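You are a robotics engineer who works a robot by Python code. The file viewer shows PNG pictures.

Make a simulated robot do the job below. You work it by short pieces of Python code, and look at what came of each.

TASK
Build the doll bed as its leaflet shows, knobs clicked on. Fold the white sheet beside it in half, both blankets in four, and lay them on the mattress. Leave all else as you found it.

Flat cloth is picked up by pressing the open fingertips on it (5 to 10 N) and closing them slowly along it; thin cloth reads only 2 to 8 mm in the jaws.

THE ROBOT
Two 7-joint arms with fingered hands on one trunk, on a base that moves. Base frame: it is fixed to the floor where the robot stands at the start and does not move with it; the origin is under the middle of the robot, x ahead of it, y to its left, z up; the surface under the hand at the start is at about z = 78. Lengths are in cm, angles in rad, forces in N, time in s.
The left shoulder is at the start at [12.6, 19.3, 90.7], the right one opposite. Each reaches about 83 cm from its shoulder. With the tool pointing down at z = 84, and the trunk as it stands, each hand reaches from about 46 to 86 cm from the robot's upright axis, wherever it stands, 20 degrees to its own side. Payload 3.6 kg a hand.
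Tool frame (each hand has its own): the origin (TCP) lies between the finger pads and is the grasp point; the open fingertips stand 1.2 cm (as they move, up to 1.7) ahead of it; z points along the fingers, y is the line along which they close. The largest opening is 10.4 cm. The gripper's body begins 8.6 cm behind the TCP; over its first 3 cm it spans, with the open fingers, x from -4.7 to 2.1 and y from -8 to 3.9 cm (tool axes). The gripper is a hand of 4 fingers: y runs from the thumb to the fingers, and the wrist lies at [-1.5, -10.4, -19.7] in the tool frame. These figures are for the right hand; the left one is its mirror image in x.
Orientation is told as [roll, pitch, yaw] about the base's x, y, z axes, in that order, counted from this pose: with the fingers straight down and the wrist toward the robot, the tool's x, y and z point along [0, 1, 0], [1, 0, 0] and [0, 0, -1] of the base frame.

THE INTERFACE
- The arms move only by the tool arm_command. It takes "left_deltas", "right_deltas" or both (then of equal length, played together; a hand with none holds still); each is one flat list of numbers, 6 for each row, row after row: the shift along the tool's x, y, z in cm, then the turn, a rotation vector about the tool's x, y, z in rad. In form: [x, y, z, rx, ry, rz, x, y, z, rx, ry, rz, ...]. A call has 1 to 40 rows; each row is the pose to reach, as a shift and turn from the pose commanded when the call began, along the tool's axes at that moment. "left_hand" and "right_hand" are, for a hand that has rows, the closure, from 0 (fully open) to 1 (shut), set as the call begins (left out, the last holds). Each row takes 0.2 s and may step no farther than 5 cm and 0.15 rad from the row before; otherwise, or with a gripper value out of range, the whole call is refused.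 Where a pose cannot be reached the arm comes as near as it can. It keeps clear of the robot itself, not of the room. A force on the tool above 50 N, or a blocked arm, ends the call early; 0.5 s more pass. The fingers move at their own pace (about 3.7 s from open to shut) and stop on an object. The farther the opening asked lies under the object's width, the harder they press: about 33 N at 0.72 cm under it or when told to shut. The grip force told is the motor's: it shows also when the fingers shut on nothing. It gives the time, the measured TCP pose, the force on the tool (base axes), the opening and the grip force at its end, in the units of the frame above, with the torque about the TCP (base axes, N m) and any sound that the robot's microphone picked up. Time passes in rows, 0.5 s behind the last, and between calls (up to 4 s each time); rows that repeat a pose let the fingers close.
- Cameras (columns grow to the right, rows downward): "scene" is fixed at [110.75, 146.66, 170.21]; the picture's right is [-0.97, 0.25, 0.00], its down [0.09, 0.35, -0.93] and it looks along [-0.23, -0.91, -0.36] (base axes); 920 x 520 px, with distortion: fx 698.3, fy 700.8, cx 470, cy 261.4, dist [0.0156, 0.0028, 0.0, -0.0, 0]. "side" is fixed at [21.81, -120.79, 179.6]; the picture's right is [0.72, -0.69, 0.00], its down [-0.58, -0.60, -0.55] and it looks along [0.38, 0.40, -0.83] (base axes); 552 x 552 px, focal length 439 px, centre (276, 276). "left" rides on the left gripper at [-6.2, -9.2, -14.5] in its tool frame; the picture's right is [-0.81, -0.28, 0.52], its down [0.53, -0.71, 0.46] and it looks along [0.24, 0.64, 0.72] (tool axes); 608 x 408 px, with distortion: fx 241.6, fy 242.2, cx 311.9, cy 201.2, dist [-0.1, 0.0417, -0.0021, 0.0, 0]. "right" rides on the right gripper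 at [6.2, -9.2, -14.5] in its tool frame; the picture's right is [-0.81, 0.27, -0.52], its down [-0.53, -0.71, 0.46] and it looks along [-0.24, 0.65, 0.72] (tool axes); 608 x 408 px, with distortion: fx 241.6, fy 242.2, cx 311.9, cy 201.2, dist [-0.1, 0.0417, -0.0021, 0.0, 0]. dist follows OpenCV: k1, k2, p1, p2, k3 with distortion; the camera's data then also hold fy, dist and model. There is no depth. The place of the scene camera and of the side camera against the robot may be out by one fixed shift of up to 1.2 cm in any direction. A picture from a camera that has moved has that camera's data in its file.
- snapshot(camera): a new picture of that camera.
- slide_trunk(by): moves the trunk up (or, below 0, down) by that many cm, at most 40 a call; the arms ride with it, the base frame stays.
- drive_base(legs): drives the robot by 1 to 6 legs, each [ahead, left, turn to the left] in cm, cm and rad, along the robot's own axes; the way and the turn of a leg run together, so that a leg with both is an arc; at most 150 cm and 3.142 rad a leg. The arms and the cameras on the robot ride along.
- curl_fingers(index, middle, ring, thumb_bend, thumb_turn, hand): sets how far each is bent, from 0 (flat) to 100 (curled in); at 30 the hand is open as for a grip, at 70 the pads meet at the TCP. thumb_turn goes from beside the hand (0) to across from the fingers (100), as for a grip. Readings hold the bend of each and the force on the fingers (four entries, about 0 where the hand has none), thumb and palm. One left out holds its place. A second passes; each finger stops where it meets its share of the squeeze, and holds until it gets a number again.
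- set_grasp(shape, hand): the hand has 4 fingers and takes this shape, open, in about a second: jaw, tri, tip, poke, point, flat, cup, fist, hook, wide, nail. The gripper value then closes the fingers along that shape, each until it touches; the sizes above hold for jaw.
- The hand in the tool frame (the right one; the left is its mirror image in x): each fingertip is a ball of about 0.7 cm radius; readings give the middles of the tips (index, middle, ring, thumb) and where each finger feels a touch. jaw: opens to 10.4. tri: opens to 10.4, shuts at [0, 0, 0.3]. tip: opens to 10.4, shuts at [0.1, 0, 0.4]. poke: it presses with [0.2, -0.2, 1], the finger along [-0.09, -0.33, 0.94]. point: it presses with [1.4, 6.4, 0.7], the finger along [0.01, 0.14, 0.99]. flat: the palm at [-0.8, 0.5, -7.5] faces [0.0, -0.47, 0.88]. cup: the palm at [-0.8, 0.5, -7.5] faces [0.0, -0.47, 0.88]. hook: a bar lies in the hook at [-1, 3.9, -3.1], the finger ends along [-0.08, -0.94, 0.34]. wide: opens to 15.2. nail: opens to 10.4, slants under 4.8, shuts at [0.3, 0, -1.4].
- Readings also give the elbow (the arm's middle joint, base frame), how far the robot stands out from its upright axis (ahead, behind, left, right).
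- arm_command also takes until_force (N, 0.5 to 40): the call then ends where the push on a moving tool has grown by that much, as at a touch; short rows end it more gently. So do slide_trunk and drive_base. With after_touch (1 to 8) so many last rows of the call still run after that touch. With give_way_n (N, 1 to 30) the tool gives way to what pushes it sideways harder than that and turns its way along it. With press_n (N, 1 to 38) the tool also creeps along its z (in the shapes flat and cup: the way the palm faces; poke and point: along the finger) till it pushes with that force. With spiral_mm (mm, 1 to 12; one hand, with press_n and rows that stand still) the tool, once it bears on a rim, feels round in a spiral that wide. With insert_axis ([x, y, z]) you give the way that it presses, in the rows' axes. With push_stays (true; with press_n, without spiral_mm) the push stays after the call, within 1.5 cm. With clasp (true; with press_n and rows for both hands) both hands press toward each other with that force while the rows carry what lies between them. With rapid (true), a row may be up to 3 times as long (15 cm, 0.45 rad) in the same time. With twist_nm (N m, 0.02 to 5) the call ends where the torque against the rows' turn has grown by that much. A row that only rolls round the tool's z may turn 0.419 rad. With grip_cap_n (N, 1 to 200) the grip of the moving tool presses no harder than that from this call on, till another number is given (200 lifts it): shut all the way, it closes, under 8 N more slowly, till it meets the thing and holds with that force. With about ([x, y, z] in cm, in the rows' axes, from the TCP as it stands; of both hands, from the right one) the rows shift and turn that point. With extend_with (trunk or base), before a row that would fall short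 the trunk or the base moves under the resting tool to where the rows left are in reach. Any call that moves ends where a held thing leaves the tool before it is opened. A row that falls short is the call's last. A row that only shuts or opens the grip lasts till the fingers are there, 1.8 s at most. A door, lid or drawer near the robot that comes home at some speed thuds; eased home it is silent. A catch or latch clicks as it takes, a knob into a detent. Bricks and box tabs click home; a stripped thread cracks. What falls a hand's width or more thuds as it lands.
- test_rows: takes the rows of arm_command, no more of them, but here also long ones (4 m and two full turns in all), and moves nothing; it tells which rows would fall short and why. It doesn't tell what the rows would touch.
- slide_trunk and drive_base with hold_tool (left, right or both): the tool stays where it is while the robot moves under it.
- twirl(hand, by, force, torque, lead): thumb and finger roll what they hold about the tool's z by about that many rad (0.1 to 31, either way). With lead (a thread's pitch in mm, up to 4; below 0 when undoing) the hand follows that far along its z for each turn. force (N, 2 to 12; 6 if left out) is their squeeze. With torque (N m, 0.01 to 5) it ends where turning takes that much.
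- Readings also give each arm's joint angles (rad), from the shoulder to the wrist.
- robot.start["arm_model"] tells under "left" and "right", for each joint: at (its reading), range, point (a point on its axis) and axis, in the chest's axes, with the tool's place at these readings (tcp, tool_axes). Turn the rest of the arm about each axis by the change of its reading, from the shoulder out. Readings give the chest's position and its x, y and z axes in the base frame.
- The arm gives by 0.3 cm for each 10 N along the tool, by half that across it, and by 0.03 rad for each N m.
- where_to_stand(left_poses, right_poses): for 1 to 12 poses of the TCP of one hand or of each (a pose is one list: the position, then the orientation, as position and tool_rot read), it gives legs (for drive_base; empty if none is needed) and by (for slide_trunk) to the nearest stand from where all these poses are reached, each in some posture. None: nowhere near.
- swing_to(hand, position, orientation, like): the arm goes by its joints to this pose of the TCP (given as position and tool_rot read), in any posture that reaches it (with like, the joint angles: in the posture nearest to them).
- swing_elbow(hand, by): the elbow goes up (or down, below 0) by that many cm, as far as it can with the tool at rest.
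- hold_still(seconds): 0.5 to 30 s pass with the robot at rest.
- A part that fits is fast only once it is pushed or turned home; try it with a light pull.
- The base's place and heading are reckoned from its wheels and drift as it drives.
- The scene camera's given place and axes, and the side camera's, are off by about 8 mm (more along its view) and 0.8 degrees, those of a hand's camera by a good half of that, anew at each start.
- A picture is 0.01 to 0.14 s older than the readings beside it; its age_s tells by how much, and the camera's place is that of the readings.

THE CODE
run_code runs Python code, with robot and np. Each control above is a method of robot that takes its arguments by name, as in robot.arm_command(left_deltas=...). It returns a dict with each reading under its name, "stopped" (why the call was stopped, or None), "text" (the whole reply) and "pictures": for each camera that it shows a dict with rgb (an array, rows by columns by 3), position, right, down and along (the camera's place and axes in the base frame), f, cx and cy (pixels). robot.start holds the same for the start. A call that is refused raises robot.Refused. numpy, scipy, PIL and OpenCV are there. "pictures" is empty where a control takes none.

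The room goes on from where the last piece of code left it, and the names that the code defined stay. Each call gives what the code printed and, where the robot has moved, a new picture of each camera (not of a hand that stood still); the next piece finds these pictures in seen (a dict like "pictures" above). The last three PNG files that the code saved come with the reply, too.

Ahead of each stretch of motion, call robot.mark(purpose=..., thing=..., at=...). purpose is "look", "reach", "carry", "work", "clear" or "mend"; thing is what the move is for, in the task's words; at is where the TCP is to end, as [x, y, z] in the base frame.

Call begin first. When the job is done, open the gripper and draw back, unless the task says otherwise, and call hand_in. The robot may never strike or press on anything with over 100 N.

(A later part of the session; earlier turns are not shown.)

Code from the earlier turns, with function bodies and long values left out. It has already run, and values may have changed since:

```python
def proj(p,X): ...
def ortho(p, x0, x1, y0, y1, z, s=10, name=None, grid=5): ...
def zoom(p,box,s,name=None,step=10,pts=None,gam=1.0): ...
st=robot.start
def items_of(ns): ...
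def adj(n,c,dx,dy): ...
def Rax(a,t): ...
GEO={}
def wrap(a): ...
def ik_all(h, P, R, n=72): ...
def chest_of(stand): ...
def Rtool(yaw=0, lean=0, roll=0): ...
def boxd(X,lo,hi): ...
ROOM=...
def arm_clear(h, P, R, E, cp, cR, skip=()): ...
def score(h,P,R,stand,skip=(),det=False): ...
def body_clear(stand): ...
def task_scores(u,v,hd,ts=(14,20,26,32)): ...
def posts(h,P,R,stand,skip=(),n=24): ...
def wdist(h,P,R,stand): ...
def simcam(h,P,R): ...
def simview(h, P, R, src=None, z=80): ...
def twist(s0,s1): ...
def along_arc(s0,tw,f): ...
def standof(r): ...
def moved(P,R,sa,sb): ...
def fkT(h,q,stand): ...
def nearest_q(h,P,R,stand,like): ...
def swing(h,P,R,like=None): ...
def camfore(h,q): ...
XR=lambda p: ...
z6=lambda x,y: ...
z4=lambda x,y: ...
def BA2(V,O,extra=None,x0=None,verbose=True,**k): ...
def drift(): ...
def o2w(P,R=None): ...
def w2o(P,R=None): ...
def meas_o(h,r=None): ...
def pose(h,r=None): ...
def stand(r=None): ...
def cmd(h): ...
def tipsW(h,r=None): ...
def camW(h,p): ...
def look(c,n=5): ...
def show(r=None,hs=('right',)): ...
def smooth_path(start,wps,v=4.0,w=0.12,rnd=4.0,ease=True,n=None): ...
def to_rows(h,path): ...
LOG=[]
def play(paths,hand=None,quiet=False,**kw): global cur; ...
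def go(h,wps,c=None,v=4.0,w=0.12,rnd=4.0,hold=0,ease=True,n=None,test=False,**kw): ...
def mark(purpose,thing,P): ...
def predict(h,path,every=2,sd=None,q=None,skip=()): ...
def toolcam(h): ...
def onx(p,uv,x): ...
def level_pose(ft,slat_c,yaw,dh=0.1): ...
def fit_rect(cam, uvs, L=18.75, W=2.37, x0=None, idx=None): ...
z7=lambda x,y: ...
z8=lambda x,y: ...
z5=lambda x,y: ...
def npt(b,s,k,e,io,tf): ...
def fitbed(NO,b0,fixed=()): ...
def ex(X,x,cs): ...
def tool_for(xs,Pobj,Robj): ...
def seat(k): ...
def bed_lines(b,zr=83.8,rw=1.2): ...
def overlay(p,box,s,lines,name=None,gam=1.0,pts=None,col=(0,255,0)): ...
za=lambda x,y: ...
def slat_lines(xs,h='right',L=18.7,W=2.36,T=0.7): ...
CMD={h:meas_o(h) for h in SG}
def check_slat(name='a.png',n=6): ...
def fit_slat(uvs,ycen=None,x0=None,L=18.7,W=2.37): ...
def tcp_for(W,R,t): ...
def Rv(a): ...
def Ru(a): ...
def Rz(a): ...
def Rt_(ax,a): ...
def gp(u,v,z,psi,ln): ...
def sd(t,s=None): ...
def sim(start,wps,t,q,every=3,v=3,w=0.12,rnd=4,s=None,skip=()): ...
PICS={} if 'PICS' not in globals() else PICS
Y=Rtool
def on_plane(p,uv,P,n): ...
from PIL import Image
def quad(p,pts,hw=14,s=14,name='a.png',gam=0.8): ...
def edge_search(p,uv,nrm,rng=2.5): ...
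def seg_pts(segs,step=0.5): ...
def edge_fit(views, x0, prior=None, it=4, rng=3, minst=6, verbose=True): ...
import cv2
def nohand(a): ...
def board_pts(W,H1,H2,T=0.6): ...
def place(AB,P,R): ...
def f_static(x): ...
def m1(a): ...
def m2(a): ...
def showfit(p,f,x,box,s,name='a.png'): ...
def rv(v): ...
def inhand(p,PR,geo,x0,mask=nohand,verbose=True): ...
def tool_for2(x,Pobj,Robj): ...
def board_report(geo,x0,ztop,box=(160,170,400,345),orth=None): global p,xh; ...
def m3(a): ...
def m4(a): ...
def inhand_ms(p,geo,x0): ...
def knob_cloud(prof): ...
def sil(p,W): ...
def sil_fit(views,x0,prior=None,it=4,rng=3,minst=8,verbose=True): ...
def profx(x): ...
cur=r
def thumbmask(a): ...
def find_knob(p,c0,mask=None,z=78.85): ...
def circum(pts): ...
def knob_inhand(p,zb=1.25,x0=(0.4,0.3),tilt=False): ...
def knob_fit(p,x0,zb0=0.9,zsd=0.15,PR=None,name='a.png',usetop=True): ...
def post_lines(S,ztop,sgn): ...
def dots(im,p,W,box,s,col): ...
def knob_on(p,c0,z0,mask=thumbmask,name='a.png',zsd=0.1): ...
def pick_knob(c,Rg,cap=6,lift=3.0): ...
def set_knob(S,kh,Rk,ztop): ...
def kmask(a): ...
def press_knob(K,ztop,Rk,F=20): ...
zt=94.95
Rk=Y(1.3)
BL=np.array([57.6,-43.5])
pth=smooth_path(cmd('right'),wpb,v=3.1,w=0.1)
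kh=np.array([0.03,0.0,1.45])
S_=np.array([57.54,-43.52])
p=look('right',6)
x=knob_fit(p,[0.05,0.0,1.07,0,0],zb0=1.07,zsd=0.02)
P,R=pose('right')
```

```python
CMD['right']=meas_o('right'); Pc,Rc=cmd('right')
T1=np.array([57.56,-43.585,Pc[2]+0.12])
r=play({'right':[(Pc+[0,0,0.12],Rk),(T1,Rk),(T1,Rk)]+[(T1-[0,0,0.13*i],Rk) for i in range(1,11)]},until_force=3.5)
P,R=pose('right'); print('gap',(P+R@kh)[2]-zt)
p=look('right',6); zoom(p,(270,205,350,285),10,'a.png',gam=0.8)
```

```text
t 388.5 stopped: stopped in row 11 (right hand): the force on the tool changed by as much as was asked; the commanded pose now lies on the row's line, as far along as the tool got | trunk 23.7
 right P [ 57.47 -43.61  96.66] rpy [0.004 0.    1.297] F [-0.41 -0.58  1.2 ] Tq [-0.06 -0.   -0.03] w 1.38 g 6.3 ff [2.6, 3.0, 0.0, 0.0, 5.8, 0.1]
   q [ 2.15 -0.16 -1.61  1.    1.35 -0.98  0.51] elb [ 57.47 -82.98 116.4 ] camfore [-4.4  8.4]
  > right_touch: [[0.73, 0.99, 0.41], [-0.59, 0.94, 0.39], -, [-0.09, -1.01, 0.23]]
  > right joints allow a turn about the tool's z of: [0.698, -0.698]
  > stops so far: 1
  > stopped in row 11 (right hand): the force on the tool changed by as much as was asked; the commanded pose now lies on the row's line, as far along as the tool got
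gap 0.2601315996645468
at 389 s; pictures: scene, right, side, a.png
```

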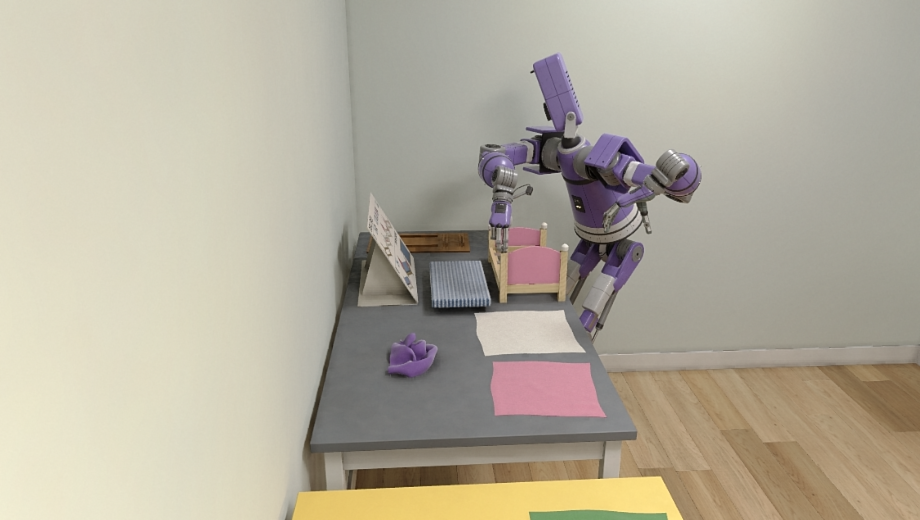

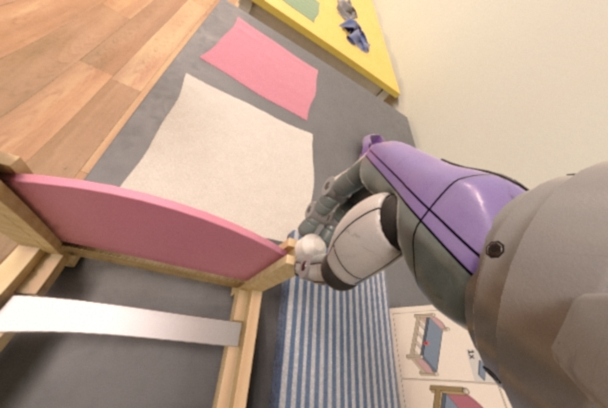

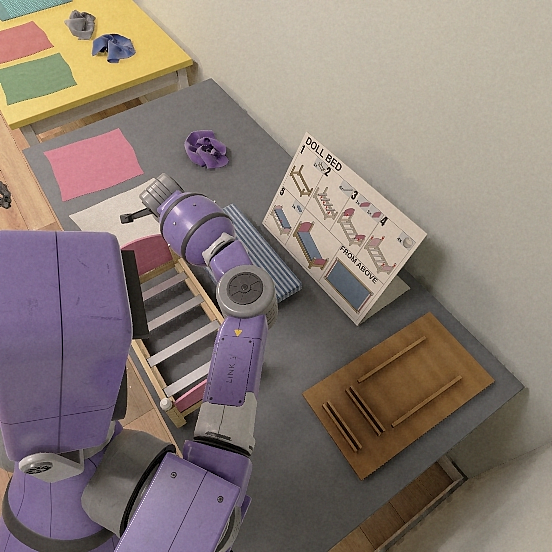

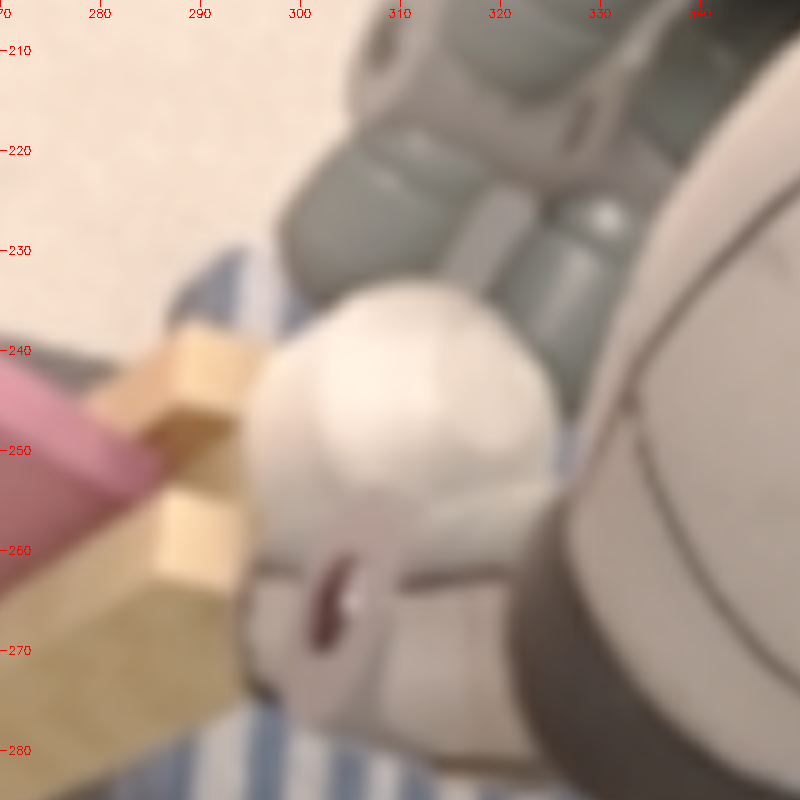

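```python
mark('work','knob',(S_[0],S_[1],zt+3.2))
r=press_knob(S_+[0,-0.03],zt,Rk)
p=look('right',6); PICS['BL_press']=p
zoom(p,(260,215,340,295),10,'a.png',gam=0.8)
```

```text
[[0.89, 0.51, 0.51], [-0.83, 0.52, 0.43], [-2.5, -0.6, -6.16], [0.02, -0.27, 0.15]]
t 396.5 stopped: stopped in row 13 (right hand): the force on the tool changed by as much as was asked; the commanded pose now lies on the row's line, as far along as the tool got | trunk 23.7
 right P [ 57.59 -43.58  98.24] rpy [-0.003 -0.002  1.302] F [-0.48 -1.91  4.3 ] Tq [-0.09  0.04 -0.02] w 0.00 g 5.0 ff [0.1, 0.0, 0.1, 0.0, 9.3, 0.0]
   q [ 2.16 -0.17 -1.58  0.98  1.35 -1.01  0.49] elb [ 57.36 -82.9  117.  ] camfore [-4.1  8.5]
  > right_touch: [-, -, -, [-0.04, -0.2, 0.66]]
  > right joints allow a turn about the tool's z of: [0.698, -0.698]
  > heard: snap
  > stops so far: 1
  > stopped in row 13 (right hand): the force on the tool changed by as much as was asked; the commanded pose now lies on the row's line, as far along as the tool got
at 396 s; pictures: scene, right, side, a.png
```

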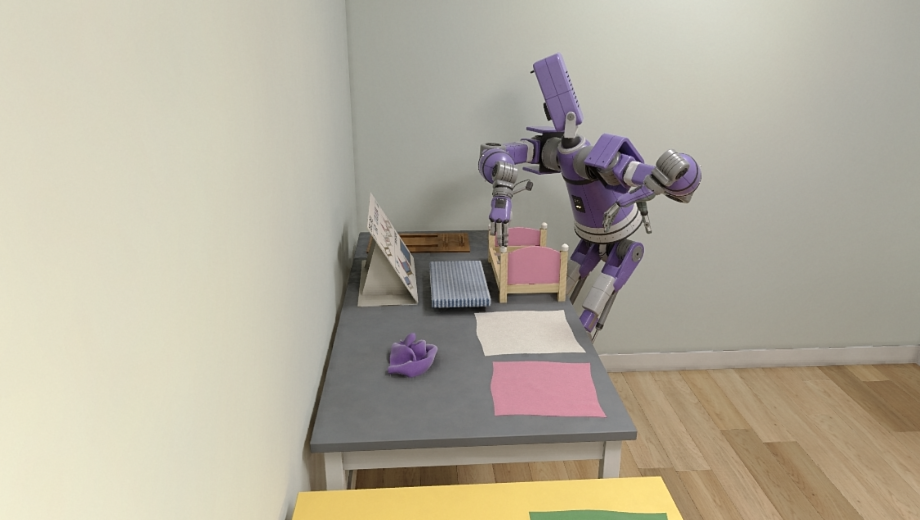

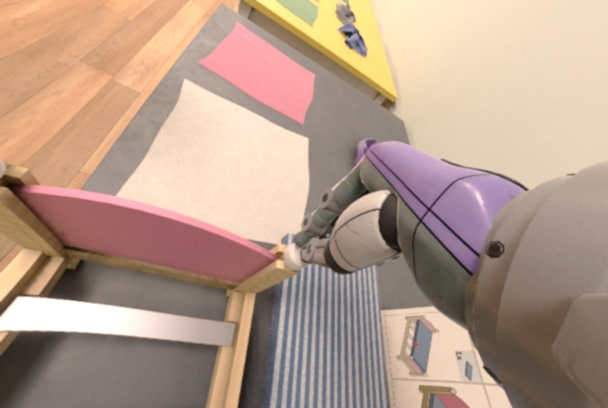

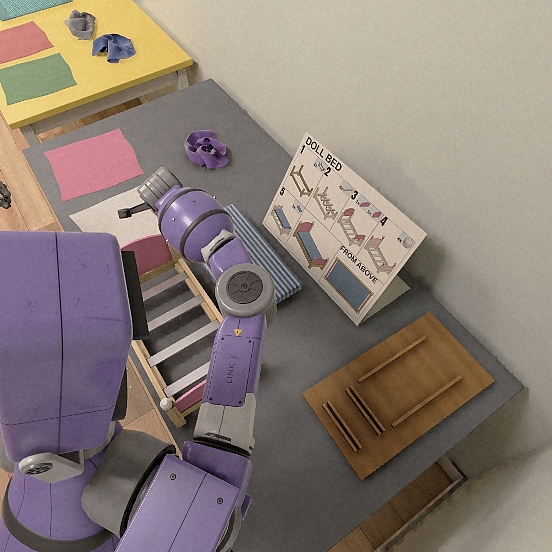

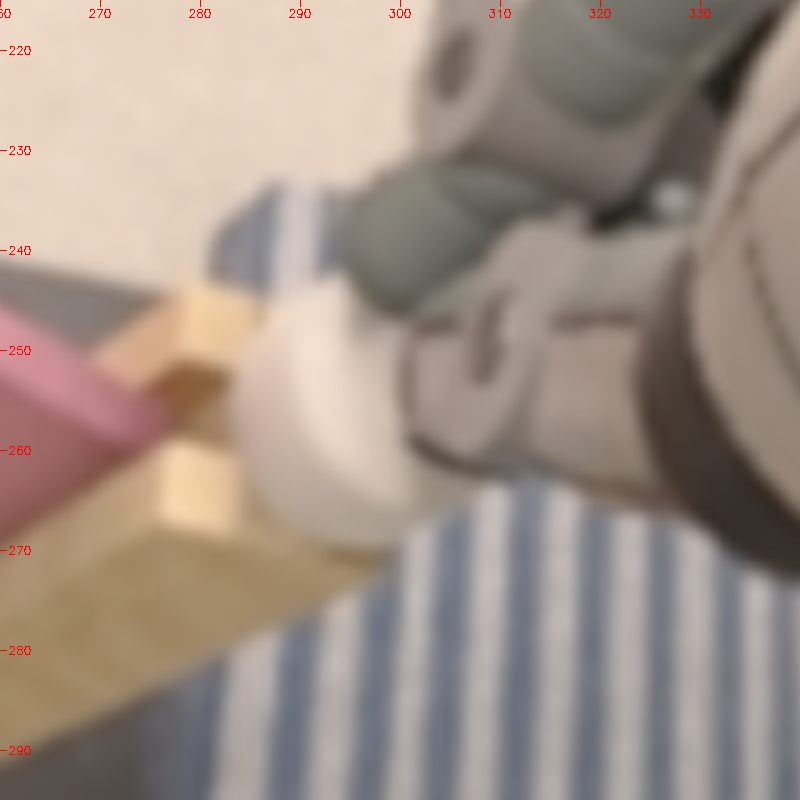

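```python
ROOM['pBL']=([56,-44.7,77],[58.8,-42.1,97.5])
pc=look('scene',8); ps=look('side',8)
zoom(pc,(420,250,500,320),12,'a.png',gam=0.7)
zoom(p,(370,290,520,408),7,'b.png',gam=1)
ortho(PICS['BL_hover'],55,85,-62,-30,82.8,30,'c.png',2)
```

```text
at 396 s; pictures: a.png, b.png, c.png
```

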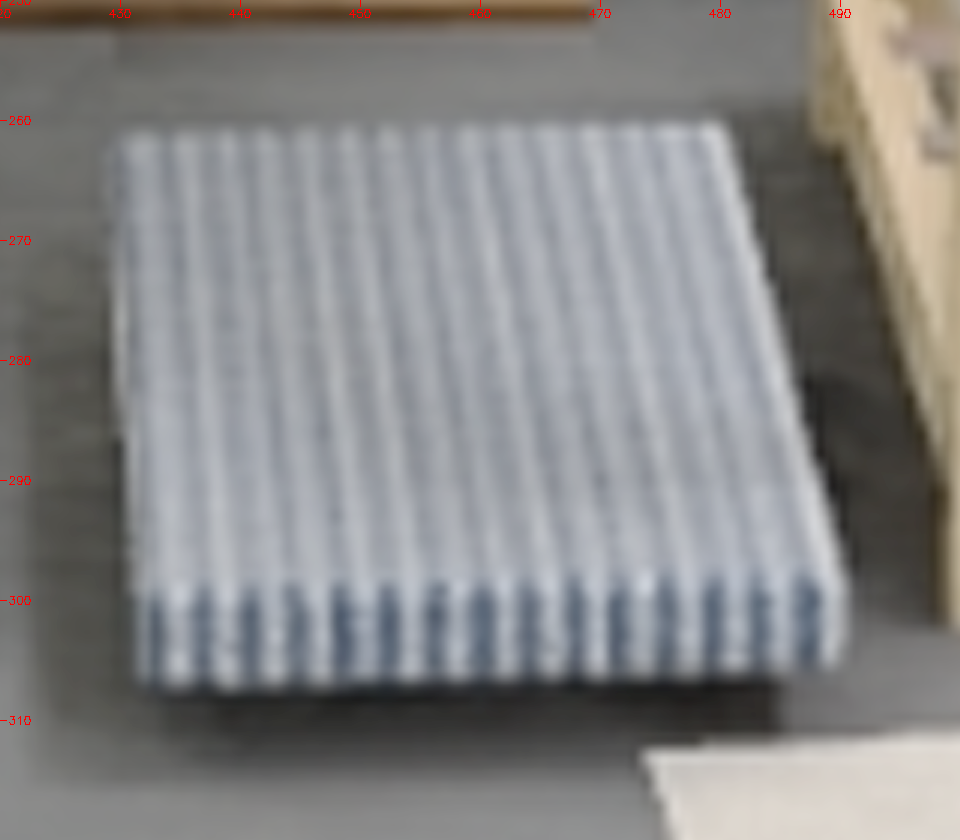

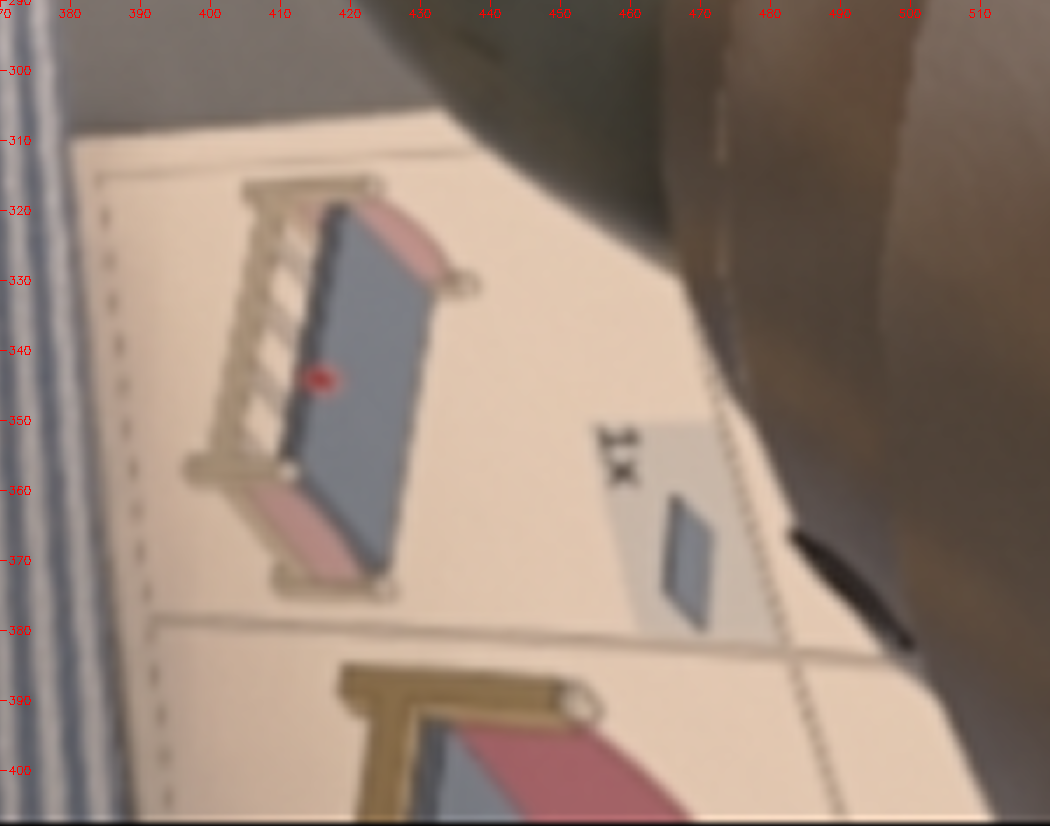

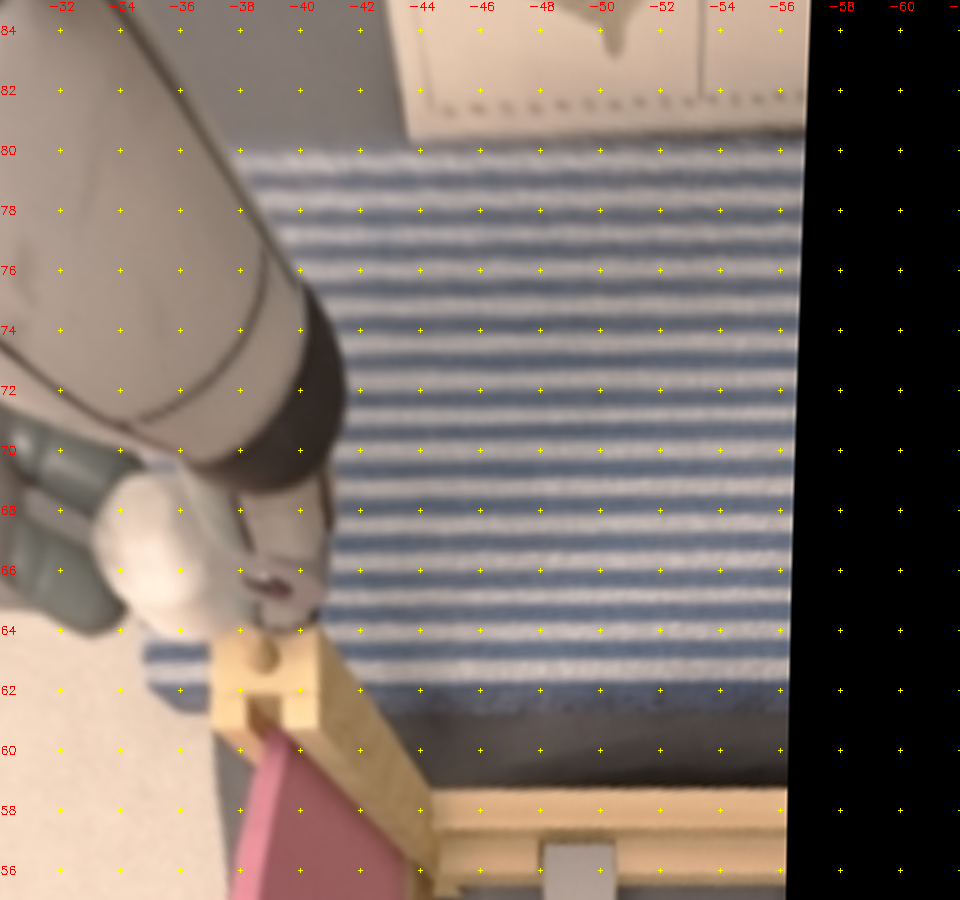

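```python
for k,pp in PICS.items():
    try:
        uv=proj(pp,np.array([[62.4,-34.4,82.8],[80.2,-34.4,82.8],[80.2,-68.8,82.8],[62.4,-68.8,82.8]]))
        print(k,np.round(uv).astype(int).tolist())
    except Exception as e: print(k,e)
```

```text
n4a [[410, 125], [462, 173], [493, 327], [410, 274]]
n4b [[420, 118], [473, 166], [516, 323], [429, 266]]
n4c [[427, 111], [481, 161], [533, 321], [444, 260]]
hb1 [[543, 394], [640, 598], [445, 489], [434, 335]]
sc_hb [[490, 299], [432, 301], [430, 261], [480, 260]]
hb2 [[598, 407], [826, 744], [525, 549], [474, 333]]
hb3 [[597, 407], [823, 742], [523, 549], [474, 334]]
hb4 [[563, 398], [701, 646], [473, 511], [450, 335]]
hb5 [[320, 287], [386, 323], [370, 691], [219, 654]]
hb6 [[370, 273], [446, 322], [674, 1547], [239, 1344]]
fb1 [[574, 357], [689, 541], [498, 433], [471, 291]]
fb2 [[616, 364], [823, 622], [555, 453], [502, 285]]
fb3 [[585, 360], [720, 564], [507, 436], [477, 290]]
fb4 [[-10000, -10000], [-10000, -10000], [-566, 179], [33, 316]]
fb5 [[-10000, -10000], [-10000, -10000], [-3437, -521], [-42, 292]]
fb6 [[-10000, -10000], [-10000, -10000], [-866, 85], [14, 304]]
k1a [[477, 143], [514, 200], [467, 218], [416, 130]]
kn_on_tray [[-10000, -10000], [-10000, -10000], [-10000, -10000], [-10000, -10000]]
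br1 [[450, 238], [490, 316], [401, 428], [346, 286]]
br2 [[453, 244], [505, 320], [435, 453], [356, 294]]
br3 [[471, 235], [534, 315], [457, 456], [368, 288]]
br4 [[472, 235], [535, 315], [459, 457], [368, 288]]
side_br [[179, 229], [233, 203], [301, 285], [243, 319]]
br5 [[474, 233], [537, 314], [462, 458], [370, 286]]
br6 [[449, 241], [488, 318], [399, 428], [345, 288]]
br7 [[443, 238], [480, 312], [392, 413], [342, 282]]
k2a [[627, 348], [792, 541], [586, 416], [527, 279]]
fr1 [[2224, 6387], [3482985, 25073814], [-10000, -10000], [-134, 1884]]
k3_hover [[29186, 41301], [163732862, 342005492], [33084, 89447], [930, 1024]]
FL_hover [[391, 337], [458, 396], [1037, 3917], [216, 2022]]
FL_set [[405, 334], [475, 396], [1494, 5359], [273, 2608]]
FL_press [[397, 337], [465, 397], [1157, 4252], [240, 2150]]
k4_hover [[-10000, -10000], [-10000, -10000], [-10000, -10000], [-10000, -10000]]
BL_hover [[289, 233], [374, 259], [403, 571], [231, 690]]
BL_set [[292, 229], [379, 256], [417, 591], [231, 758]]
BL_press [[290, 231], [375, 257], [408, 580], [229, 723]]
at 396 s; pictures: none, as the robot has not moved
```

```python
def mbox(x):
    cu,cv,yw,W_,L_,zt_,th=x
    R=Rz(yw); c=np.array([cu,cv,0])
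    return np.array([c+R@np.array([a*W_/2,b*L_/2,0])+[0,0,zt_-d*th] for d in(0,1) for a,b in((-1,1),(1,1),(1,-1),(-1,-1))])
ED=[(0,1),(1,2),(2,3),(3,0),(4,5),(5,6),(6,7),(7,4),(0,4),(1,5),(2,6),(3,7)]
def segs(C,eds,n=14):
    A=[];B=[]
    for e in eds:
        i,j=e[:2]; f0,f1=e[2:] if len(e)>2 else (0.05,0.95)
        for f in np.linspace(f0,f1,n): a=C[i]+(C[j]-C[i])*f; A.append(a); B.append(a+(C[j]-C[i])*0.01)
    return np.array(A),np.array(B)
def showbox(items,C,name,S=450):
    ims=[]
    for pp in items:
        uv=proj(pp,C); h,w=pp['rgb'].shape[:2]
        uv=np.clip(uv,0,[w,h]); x0,y0=uv.min(0)-8; x1,y1=uv.max(0)+8; m=max(x1-x0,y1-y0); s=S/m
        box=(int(x0),int(y0),int(x0)+int(m)+1,int(y0)+int(m)+1)
        im=zoom(pp,box,s,None,step=0,gam=0.8).astype(np.uint8).copy()
        for a in proj(pp,segs(C,ED,10)[0]):
            if abs(a).max()<5000: cv2.circle(im,(int((a[0]-box[0])*s),int((a[1]-box[1])*s)),1,(255,0,0),-1)
        ims.append(cv2.resize(im[:S,:S],(S,S)))
    while len(ims)%3: ims.append(ims[0]*0)
    Image.fromarray(np.vstack([np.hstack(ims[i:i+3]) for i in range(0,len(ims),3)])).save(name)
xm=[71.3,-51.6,0.01,17.8,34.3,82.8,2.7]
showbox([PICS['side_br'],pc,PICS['BL_hover'],PICS['br7'],PICS['hb5'],PICS['n4a']],mbox(xm),'a.png',500)
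```

```text
at 396 s; pictures: a.png
```

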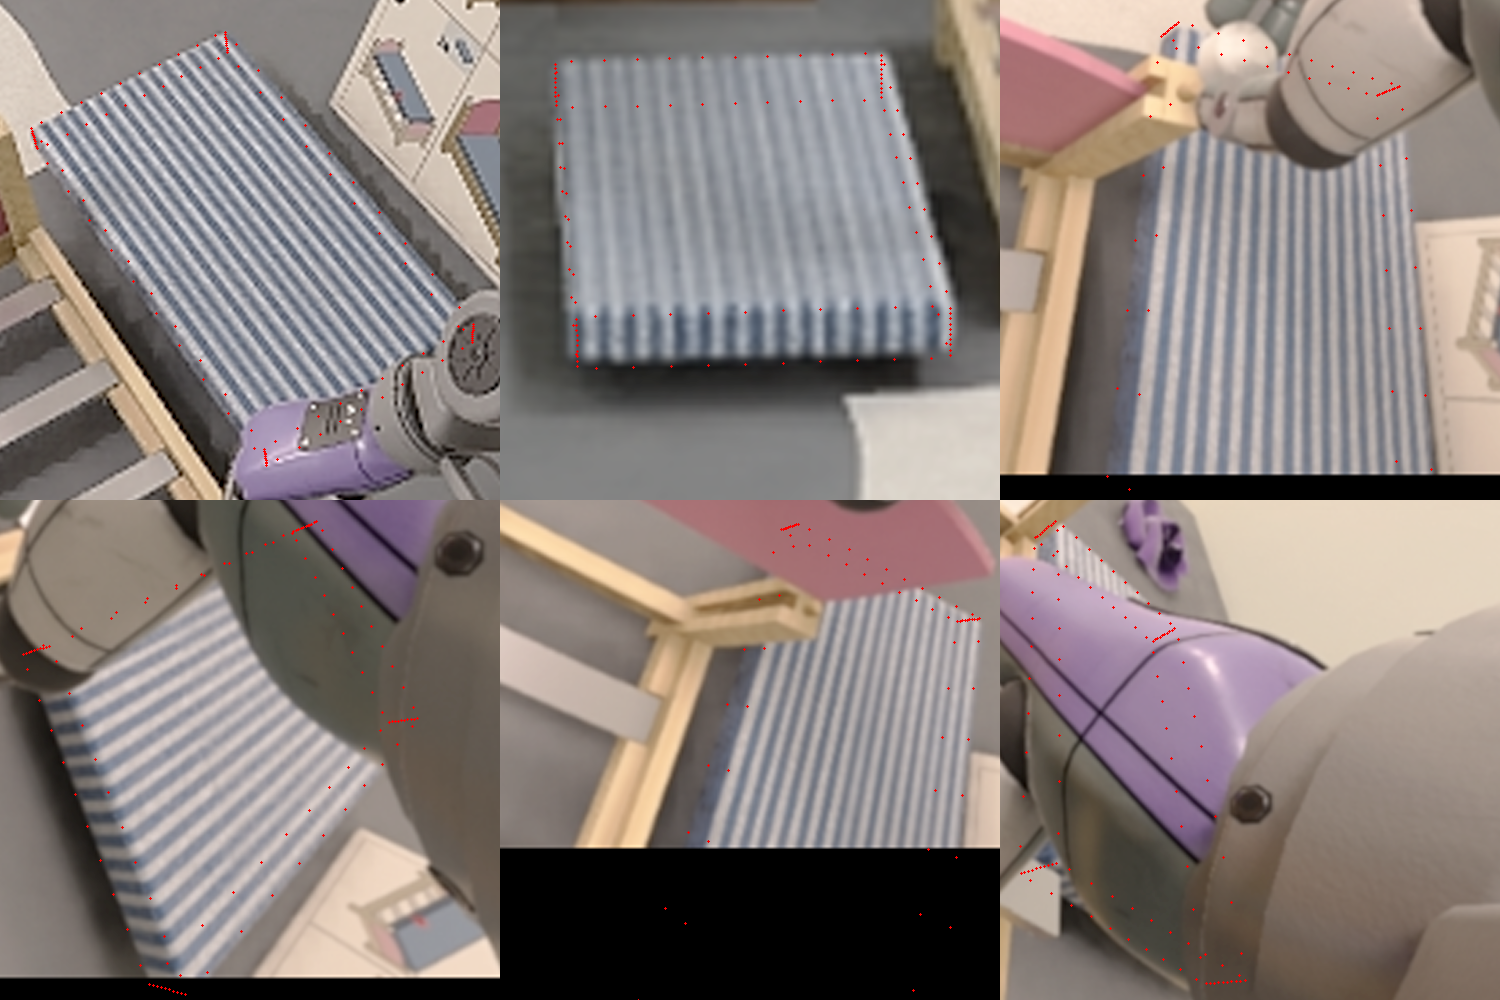

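```python
def segdist(A,B,n=6):
    a=np.concatenate([np.linspace(A[i],A[i+1],n) for i in range(len(A)-1)]); b=np.concatenate([np.linspace(B[i],B[i+1],n) for i in range(len(B)-1)])
    return np.linalg.norm(a[:,None]-b[None],axis=2).min()
def matposes(cfg):
    # cfg: (far hand, yaw far, yaw near)
    hf,yf,yn=cfg; hn='left' if hf=='right' else 'right'; out=[]
    for c in ((71.4,-51.6,82.2),(62,-62,97),(47.65,-62.2,97),(47.65,-62.2,85.2)):
        c=np.array(c); out.append({hf:(c+[10,0,0],Y(yf)),hn:(c-[10,0,0],Y(yn))})
    return out
def evalstand(cfg,s,det=False):
    worst=99; D=[]
    for ps_ in matposes(cfg):
        ch={}
        for h,(P,R) in ps_.items():
            d=wdist(h,P,R,s)
            if d>59 or d<26: return -9
        for h,(P,R) in ps_.items():
            sc,q,info=score(h,P,R,s,skip=('mat','table','bed'),det=True)
            if q is None: return -9
            worst=min(worst,sc); ch[h]=[info[2],P+R@GEO[h]['wt'],P+R@np.array([0,-1,-8])]; D.append((h,round(sc,1),q,info))
        worst=min(worst,segdist(ch['left'],ch['right'])-11)
    return (worst,D) if det else worst
import itertools,time
t0=time.time()
H=np.pi/2
for cfg in (('right',H,H),('right',H,-H),('left',-H,H),('left',-H,-H)):
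    res=[]
    for u,v,hd,t in itertools.product((6,12,18),(-95,-85,-75,-65,-55,-45,-35),(-0.6,-0.3,0,0.3,0.56,0.85),(12,20,26)):
        s=(u,v,hd,t)
        if min(body_clear(s))<min(body_clear(stand()))-1: continue
        e=evalstand(cfg,s)
        if e>0: res.append((round(e,1),s))
    res.sort(reverse=True); print(cfg,len(res),res[:14],time.time()-t0)
print(body_clear(stand()))
```

```text
('right', 1.5707963267948966, 1.5707963267948966) 0 [] 0.49474120140075684
('right', 1.5707963267948966, -1.5707963267948966) 0 [] 1.1291162967681885
('left', -1.5707963267948966, 1.5707963267948966) 13 [(np.float64(3.2), (18, -35, -0.6, 26)), (np.float64(3.2), (18, -35, -0.6, 20)), (np.float64(3.2), (12, -35, -0.6, 20)), (np.float64(3.2), (12, -35, -0.6, 12)), (np.float64(2.9), (12, -45, -0.6, 20)), (np.float64(2.6), (18, -35, -0.6, 12)), (np.float64(2.2), (18, -45, -0.6, 26)), (np.float64(1.6), (18, -45, -0.6, 20)), (np.float64(1.5), (12, -45, -0.6, 26)), (np.float64(1.4), (18, -55, -0.6, 26)), (np.float64(1.1), (18, -35, -0.3, 20)), (np.float64(1.0), (12, -55, -0.3, 20)), (np.float64(0.9), (12, -45, -0.6, 12))] 1.648747205734253
('left', -1.5707963267948966, -1.5707963267948966) 0 [] 1.9611153602600098
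[np.float64(7.736894258894107), np.float64(11.042900371801778), np.float64(6.800372605885341)]
at 396 s; pictures: none, as the robot has not moved
```

```python
def detail(cfg,s):
    print(cfg,s,np.round(body_clear(s),1))
    for ps_ in matposes(cfg):
        for h,(P,R) in ps_.items():
            sc,q,info=score(h,P,R,s,skip=('mat','table','bed'),det=True)
            print('  ',h,P,'wd %.1f sc %.1f'%(wdist(h,P,R,s),sc),q,None if info is None else (round(info[0],1),round(info[1],1),info[2]),None if q is None else np.round(camfore(h,q),1))
detail(('left',-H,H),(12,-35,-0.6,20))
detail(('left',-H,H),(12,-56,0,20))
detail(('right',H,-H),(12,-56,0,20))
detail(('right',H,-H),(19.4,-93.9,0.56,18))
detail(('right',H,-H),(14,-80,0.6,18))
print(GEO['right']['S'],GEO['right']['wt'])
```

```text
('left', -1.5707963267948966, 1.5707963267948966) (12, -35, -0.6, 20) [13.2 74.2 58.1]
   left [ 81.4 -51.6  82.2] wd 56.9 sc 3.2 [ 1.54  0.36 -0.14  0.86  0.9  -1.52 -1.05] (np.float64(3.2), np.float64(9.0), array([ 56.94, -29.38,  96.97])) [7.5 5.7]
   right [ 61.4 -51.6  82.2] wd 56.3 sc 3.9 [ 1.76 -0.07 -1.18  0.93  1.64 -1.47 -1.28] (np.float64(7.4), np.float64(3.9), array([ 34.6 , -68.04, 100.88])) [7.5 5.8]
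   left [ 72 -62  97] wd 52.4 sc 10.2 [ 2.27  0.62 -1.62  1.23  1.91 -1.04 -0.42] (np.float64(14.1), np.float64(10.2), array([ 60.56, -25.78, 114.49])) [1.9 9.3]
   right [ 52 -62  97] wd 49.2 sc 8.2 [ 2.33  0.44 -1.69  1.43 -0.78  1.34  1.88] (np.float64(17.4), np.float64(8.2), array([ 25.71, -80.53, 116.38])) [6.7 6.7]
   left [ 57.65 -62.2   97.  ] wd 41.3 sc 10.3 [ 2.14  0.7  -1.4   1.83  1.51 -1.1   0.18] (np.float64(10.8), np.float64(11.2), array([ 60.83, -23.32, 111.69])) [-1.6  9.3]
   right [ 37.65 -62.2   97.  ] wd 36.3 sc 7.0 [ 2.42  0.86 -1.72  2.05  2.34 -1.22 -1.12] (np.float64(17.1), np.float64(13.3), array([ 13.31, -85.7 , 116.88])) [5.7 7.6]
   left [ 57.65 -62.2   85.2 ] wd 41.3 sc 4.3 [ 2.38  0.62 -2.1   1.83  1.5  -0.53  0.28] (np.float64(4.3), np.float64(10.5), array([ 60.37, -25.13, 116.17])) [-4.4  8.4]
   right [ 37.65 -62.2   85.2 ] wd 36.3 sc 7.0 [ 2.32  0.82 -2.01  2.04  2.2  -0.95 -1.28] (np.float64(8.2), np.float64(12.6), array([ 15.04, -85.74, 114.16])) [3.7 8.7]
('left', -1.5707963267948966, 1.5707963267948966) (12, -56, 0, 20) [15.4 55.5 39.7]
   left [ 81.4 -51.6  82.2] wd 63.7 sc -9.0 None None None
   right [ 61.4 -51.6  82.2] wd 45.8 sc 7.4 [ 2.18  0.44 -1.92  1.61  1.99 -0.67 -0.64] (np.float64(7.4), np.float64(8.0), array([ 49.49, -85.93, 111.29])) [0.  9.5]
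   left [ 72 -62  97] wd 55.8 sc 5.3 [ 2.4   0.17 -1.93  0.97  2.5  -1.07 -1.  ] (np.float64(13.7), np.float64(5.3), array([ 50.37, -34.25, 118.38])) [4.3 8.4]
   right [ 52 -62  97] wd 34.1 sc 5.7 [ 2.46  0.91 -1.75  2.14  2.05 -0.94 -0.47] (np.float64(17.4), np.float64(12.5), array([ 40.37, -98.24, 117.29])) [1.4 9.4]
   left [ 57.65 -62.2   97.  ] wd 42.3 sc 8.7 [ 2.3   0.48 -1.61  1.78  1.93 -0.97 -0.34] (np.float64(12.4), np.float64(8.7), array([ 48.6 , -24.84, 115.88])) [0.9 9.4]
   right [ 37.65 -62.2   97.  ] wd 20.1 sc -9.0 None None None
   left [ 57.65 -62.2   85.2 ] wd 42.3 sc 4.8 [ 2.47  0.33 -2.2   1.78  2.26 -0.43 -0.64] (np.float64(4.8), np.float64(7.4), array([ 49.14, -28.81, 119.43])) [-1.9  9.3]
   right [ 37.65 -62.2   85.2 ] wd 20.2 sc -9.0 None None None
('right', 1.5707963267948966, -1.5707963267948966) (12, -56, 0, 20) [15.4 55.5 39.7]
   right [ 81.4 -51.6  82.2] wd 64.9 sc -9.0 None None None
   left [ 61.4 -51.6  82.2] wd 44.0 sc -2.0 [ 1.19  0.25 -0.4   1.7   1.09 -1.77 -0.83] (np.float64(-2.0), np.float64(7.1), array([ 40.15, -30.03,  87.91])) [8. 5.]
   right [ 72 -62  97] wd 53.9 sc 8.7 [ 2.3   0.48 -1.7   1.13  2.27 -1.22 -1.03] (np.float64(15.3), np.float64(8.7), array([ 48.62, -87.2 , 115.62])) [5.6 7.6]
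   left [ 52 -62  97] wd 37.1 sc 7.5 [ 1.85  0.43 -1.06  2.01  1.54 -1.38 -0.07] (np.float64(8.1), np.float64(8.6), array([ 48.65, -25.92, 104.23])) [1.7 9.3]
   right [ 57.65 -62.2   97.  ] wd 39.6 sc 9.2 [ 2.21  0.83 -1.49  1.9   1.99 -1.12 -0.55] (np.float64(14.9), np.float64(12.7), array([ 43.04, -96.42, 113.12])) [3.1 8.9]
   left [ 37.65 -62.2   97.  ] wd 25.0 sc -1.8 [ 1.53  0.14 -0.82  2.48  1.31 -1.84  0.38] (np.float64(0.1), np.float64(-1.8), array([ 46.83, -34.35,  94.92])) [0.5 9.5]
   right [ 57.65 -62.2   85.2 ] wd 39.7 sc 8.3 [ 2.32  0.78 -2.01  1.9   2.05 -0.7  -0.76] (np.float64(8.3), np.float64(12.2), array([ 43.84, -95.36, 114.28])) [0.6 9.4]
   left [ 37.65 -62.2   85.2 ] wd 25.1 sc 0.5 [ 1.95  0.5  -1.68  2.48  1.02 -1.    0.5 ] (np.float64(1.8), np.float64(4.2), array([ 48.24, -24.3 , 105.37])) [-4.3  8.5]
('right', 1.5707963267948966, -1.5707963267948966) (19.4, -93.9, 0.56, 18) [9.3 9.2 7.4]
   right [ 81.4 -51.6  82.2] wd 63.9 sc -9.0 None None None
   left [ 61.4 -51.6  82.2] wd 56.9 sc -2.0 [ 1.82  0.41 -1.04  0.87  1.73 -1.76 -1.68] (np.float64(-2.0), np.float64(8.4), array([ 35.17, -49.4 , 100.72])) [8.3 4.6]
   right [ 72 -62  97] wd 50.1 sc 8.7 [ 2.3   0.48 -1.55  1.37  1.76 -1.04 -0.13] (np.float64(18.7), np.float64(8.7), array([  67.43, -100.54,  113.28])) [0.1 9.5]
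   left [ 52 -62  97] wd 43.6 sc 8.4 [ 2.3   0.78 -1.52  1.72 -0.85  1.45  1.96] (np.float64(10.9), np.float64(12.2), array([ 26.02, -43.48, 112.59])) [7.3 6. ]
   right [ 57.65 -62.2   97.  ] wd 40.6 sc 8.6 [ 2.34  0.47 -1.55  1.86  1.5  -1.03  0.45] (np.float64(16.7), np.float64(8.6), array([  67.2 , -100.37,  114.49])) [-3.8  8.7]
   left [ 37.65 -62.2   97.  ] wd 32.1 sc 4.5 [ 1.67  1.08 -0.7   2.21  2.21 -1.68 -0.91] (np.float64(9.4), np.float64(13.1), array([ 15.33, -42.27, 103.31])) [7.9 5.1]
   right [ 57.65 -62.2   85.2 ] wd 40.1 sc 8.0 [ 2.4   0.41 -2.    1.88  1.3  -0.63  0.65] (np.float64(8.3), np.float64(8.0), array([ 66.73, -98.66, 115.12])) [-5.8  7.5]
   left [ 37.65 -62.2   85.2 ] wd 31.5 sc 4.1 [ 2.28  1.23 -1.87  2.24  2.13 -1.17 -1.3 ] (np.float64(4.7), np.float64(16.7), array([ 12.34, -42.01, 109.81])) [5.5 7.7]
('right', 1.5707963267948966, -1.5707963267948966) (14, -80, 0.6, 18) [12.8 22.7 22.1]
   right [ 81.4 -51.6  82.2] wd 59.1 sc 3.2 [ 1.8  -0.08  0.6   0.59  0.01 -1.47 -1.21] (np.float64(3.2), np.float64(4.6), array([ 56.33, -73.43, 100.45])) [7.5 5.8]
   left [ 61.4 -51.6  82.2] wd 56.2 sc -2.0 [ 1.9   0.16 -1.31  0.93  1.89 -1.51 -1.45] (np.float64(-2.0), np.float64(5.4), array([ 33.97, -40.17, 102.07])) [7.6 5.6]
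   right [ 72 -62  97] wd 46.3 sc 11.8 [ 2.13  0.92 -1.29  1.59  1.75 -1.22 -0.31] (np.float64(15.7), np.float64(13.7), array([ 62.42, -98.12, 109.24])) [2.4 9.2]
   left [ 52 -62  97] wd 44.7 sc 7.7 [ 2.43  0.37 -1.68  1.66 -0.77  1.16  2.12] (np.float64(13.3), np.float64(7.7), array([ 29.24, -35.79, 116.95])) [5.1 8. ]
   right [ 57.65 -62.2   97.  ] wd 33.8 sc 5.5 [ 2.39  1.02 -1.58  2.15  1.66 -1.03  0.2 ] (np.float64(16.0), np.float64(12.2), array([  61.16, -101.34,  113.4 ])) [-2.1  9.2]
   left [ 37.65 -62.2   97.  ] wd 31.0 sc 3.8 [ 1.79  0.53 -0.88  2.26  1.95 -1.57 -0.44] (np.float64(5.7), np.float64(5.9), array([ 24.4 , -32.62, 100.8 ])) [5.3 7.9]
   right [ 57.65 -62.2   85.2 ] wd 33.2 sc 5.1 [ 2.54  0.93 -2.19  2.17  1.39 -0.57  0.33] (np.float64(8.3), np.float64(14.3), array([ 61.37, -99.59, 115.28])) [-4.5  8.3]
   left [ 37.65 -62.2   85.2 ] wd 30.2 sc 3.4 [ 2.21  0.71 -1.79  2.29  1.93 -0.9  -0.78] (np.float64(3.4), np.float64(11.2), array([ 20.87, -29.89, 109.87])) [2.4 9.2]
[  2.   -19.25   0.  ] [ -1.5  -10.45 -19.72]
at 396 s; pictures: none, as the robot has not moved
```

```python
for i,t in enumerate(LOG[:14]):
    if 'scan' in t or 'base' in t: print(i,[l for l in t.split('\n') if ('scan' in l or 'base' in l or 'heading' in l or 'stands out' in l or 'chest pos' in l)])
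print(st['text'])
Image.fromarray(st['pictures']['scene']['rgb']).resize((1380,780),Image.BICUBIC).save('a.png')
zoom(pc,(500,180,700,420),4,'b.png',step=20)
```

```text
t: 0.0
left_position: [48.29, -7.81, 105.46]
left_tool_rot: [0.0, 0.0, 0.0]
left_force: [0.0, 0.0, 0.0]
left_torque: [0.0, 0.0, 0.0]
left_width: 10.38
left_grip_force: 0.1
left_shape: jaw
left_bend: [30.0, 30.0, 30.0, 30.0, 97.0]
left_finger forces: [0.0, 0.0, 0.1, 0.0, 0.0, 0.0]
left_fingertips: [[-0.58, 5.75, 0.28], [1.09, 5.93, 0.43], [2.79, 6.06, -0.08], [0.01, -5.87, 0.25]]
left_joint angles: [2.937, 0.052, -1.117, 1.393, 1.456, -2.011, 1.307]
left_elbow: [37.4, 18.3, 109.9]
right_position: [36.51, -46.45, 101.03]
right_tool_rot: [0.0, 0.002, 0.0]
right_force: [0.0, 0.0, 0.0]
right_torque: [0.0, 0.0, 0.0]
right_width: 10.38
right_grip_force: 0.0
right_shape: jaw
right_bend: [30.0, 30.0, 30.0, 30.0, 97.0]
right_finger forces: [0.1, 0.0, 0.1, 0.0, 0.0, 0.0]
right_fingertips: [[0.62, 5.79, 0.32], [-1.04, 5.86, 0.4], [-2.82, 5.86, 0.0], [0.01, -5.87, 0.2]]
right_joint angles: [1.403, 2.482, -0.424, 1.716, -0.646, 1.21, 2.89]
right_elbow: [0.1, -39.3, 111.3]
trunk travel left (down, up): [-14.2, 39.4]
robot x, y, heading: [0.06, -0.18, 0.001]
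stands out: [56.0, 30.0, 26.0, 53.0]
chest position: [11.16, 0.0, 92.04]
chest axes: [[0.7334, 0.0, -0.6798], [0.0, 1.0, 0.0], [0.6798, 0.0, 0.7334]]
at 396 s; pictures: a.png, b.png
```

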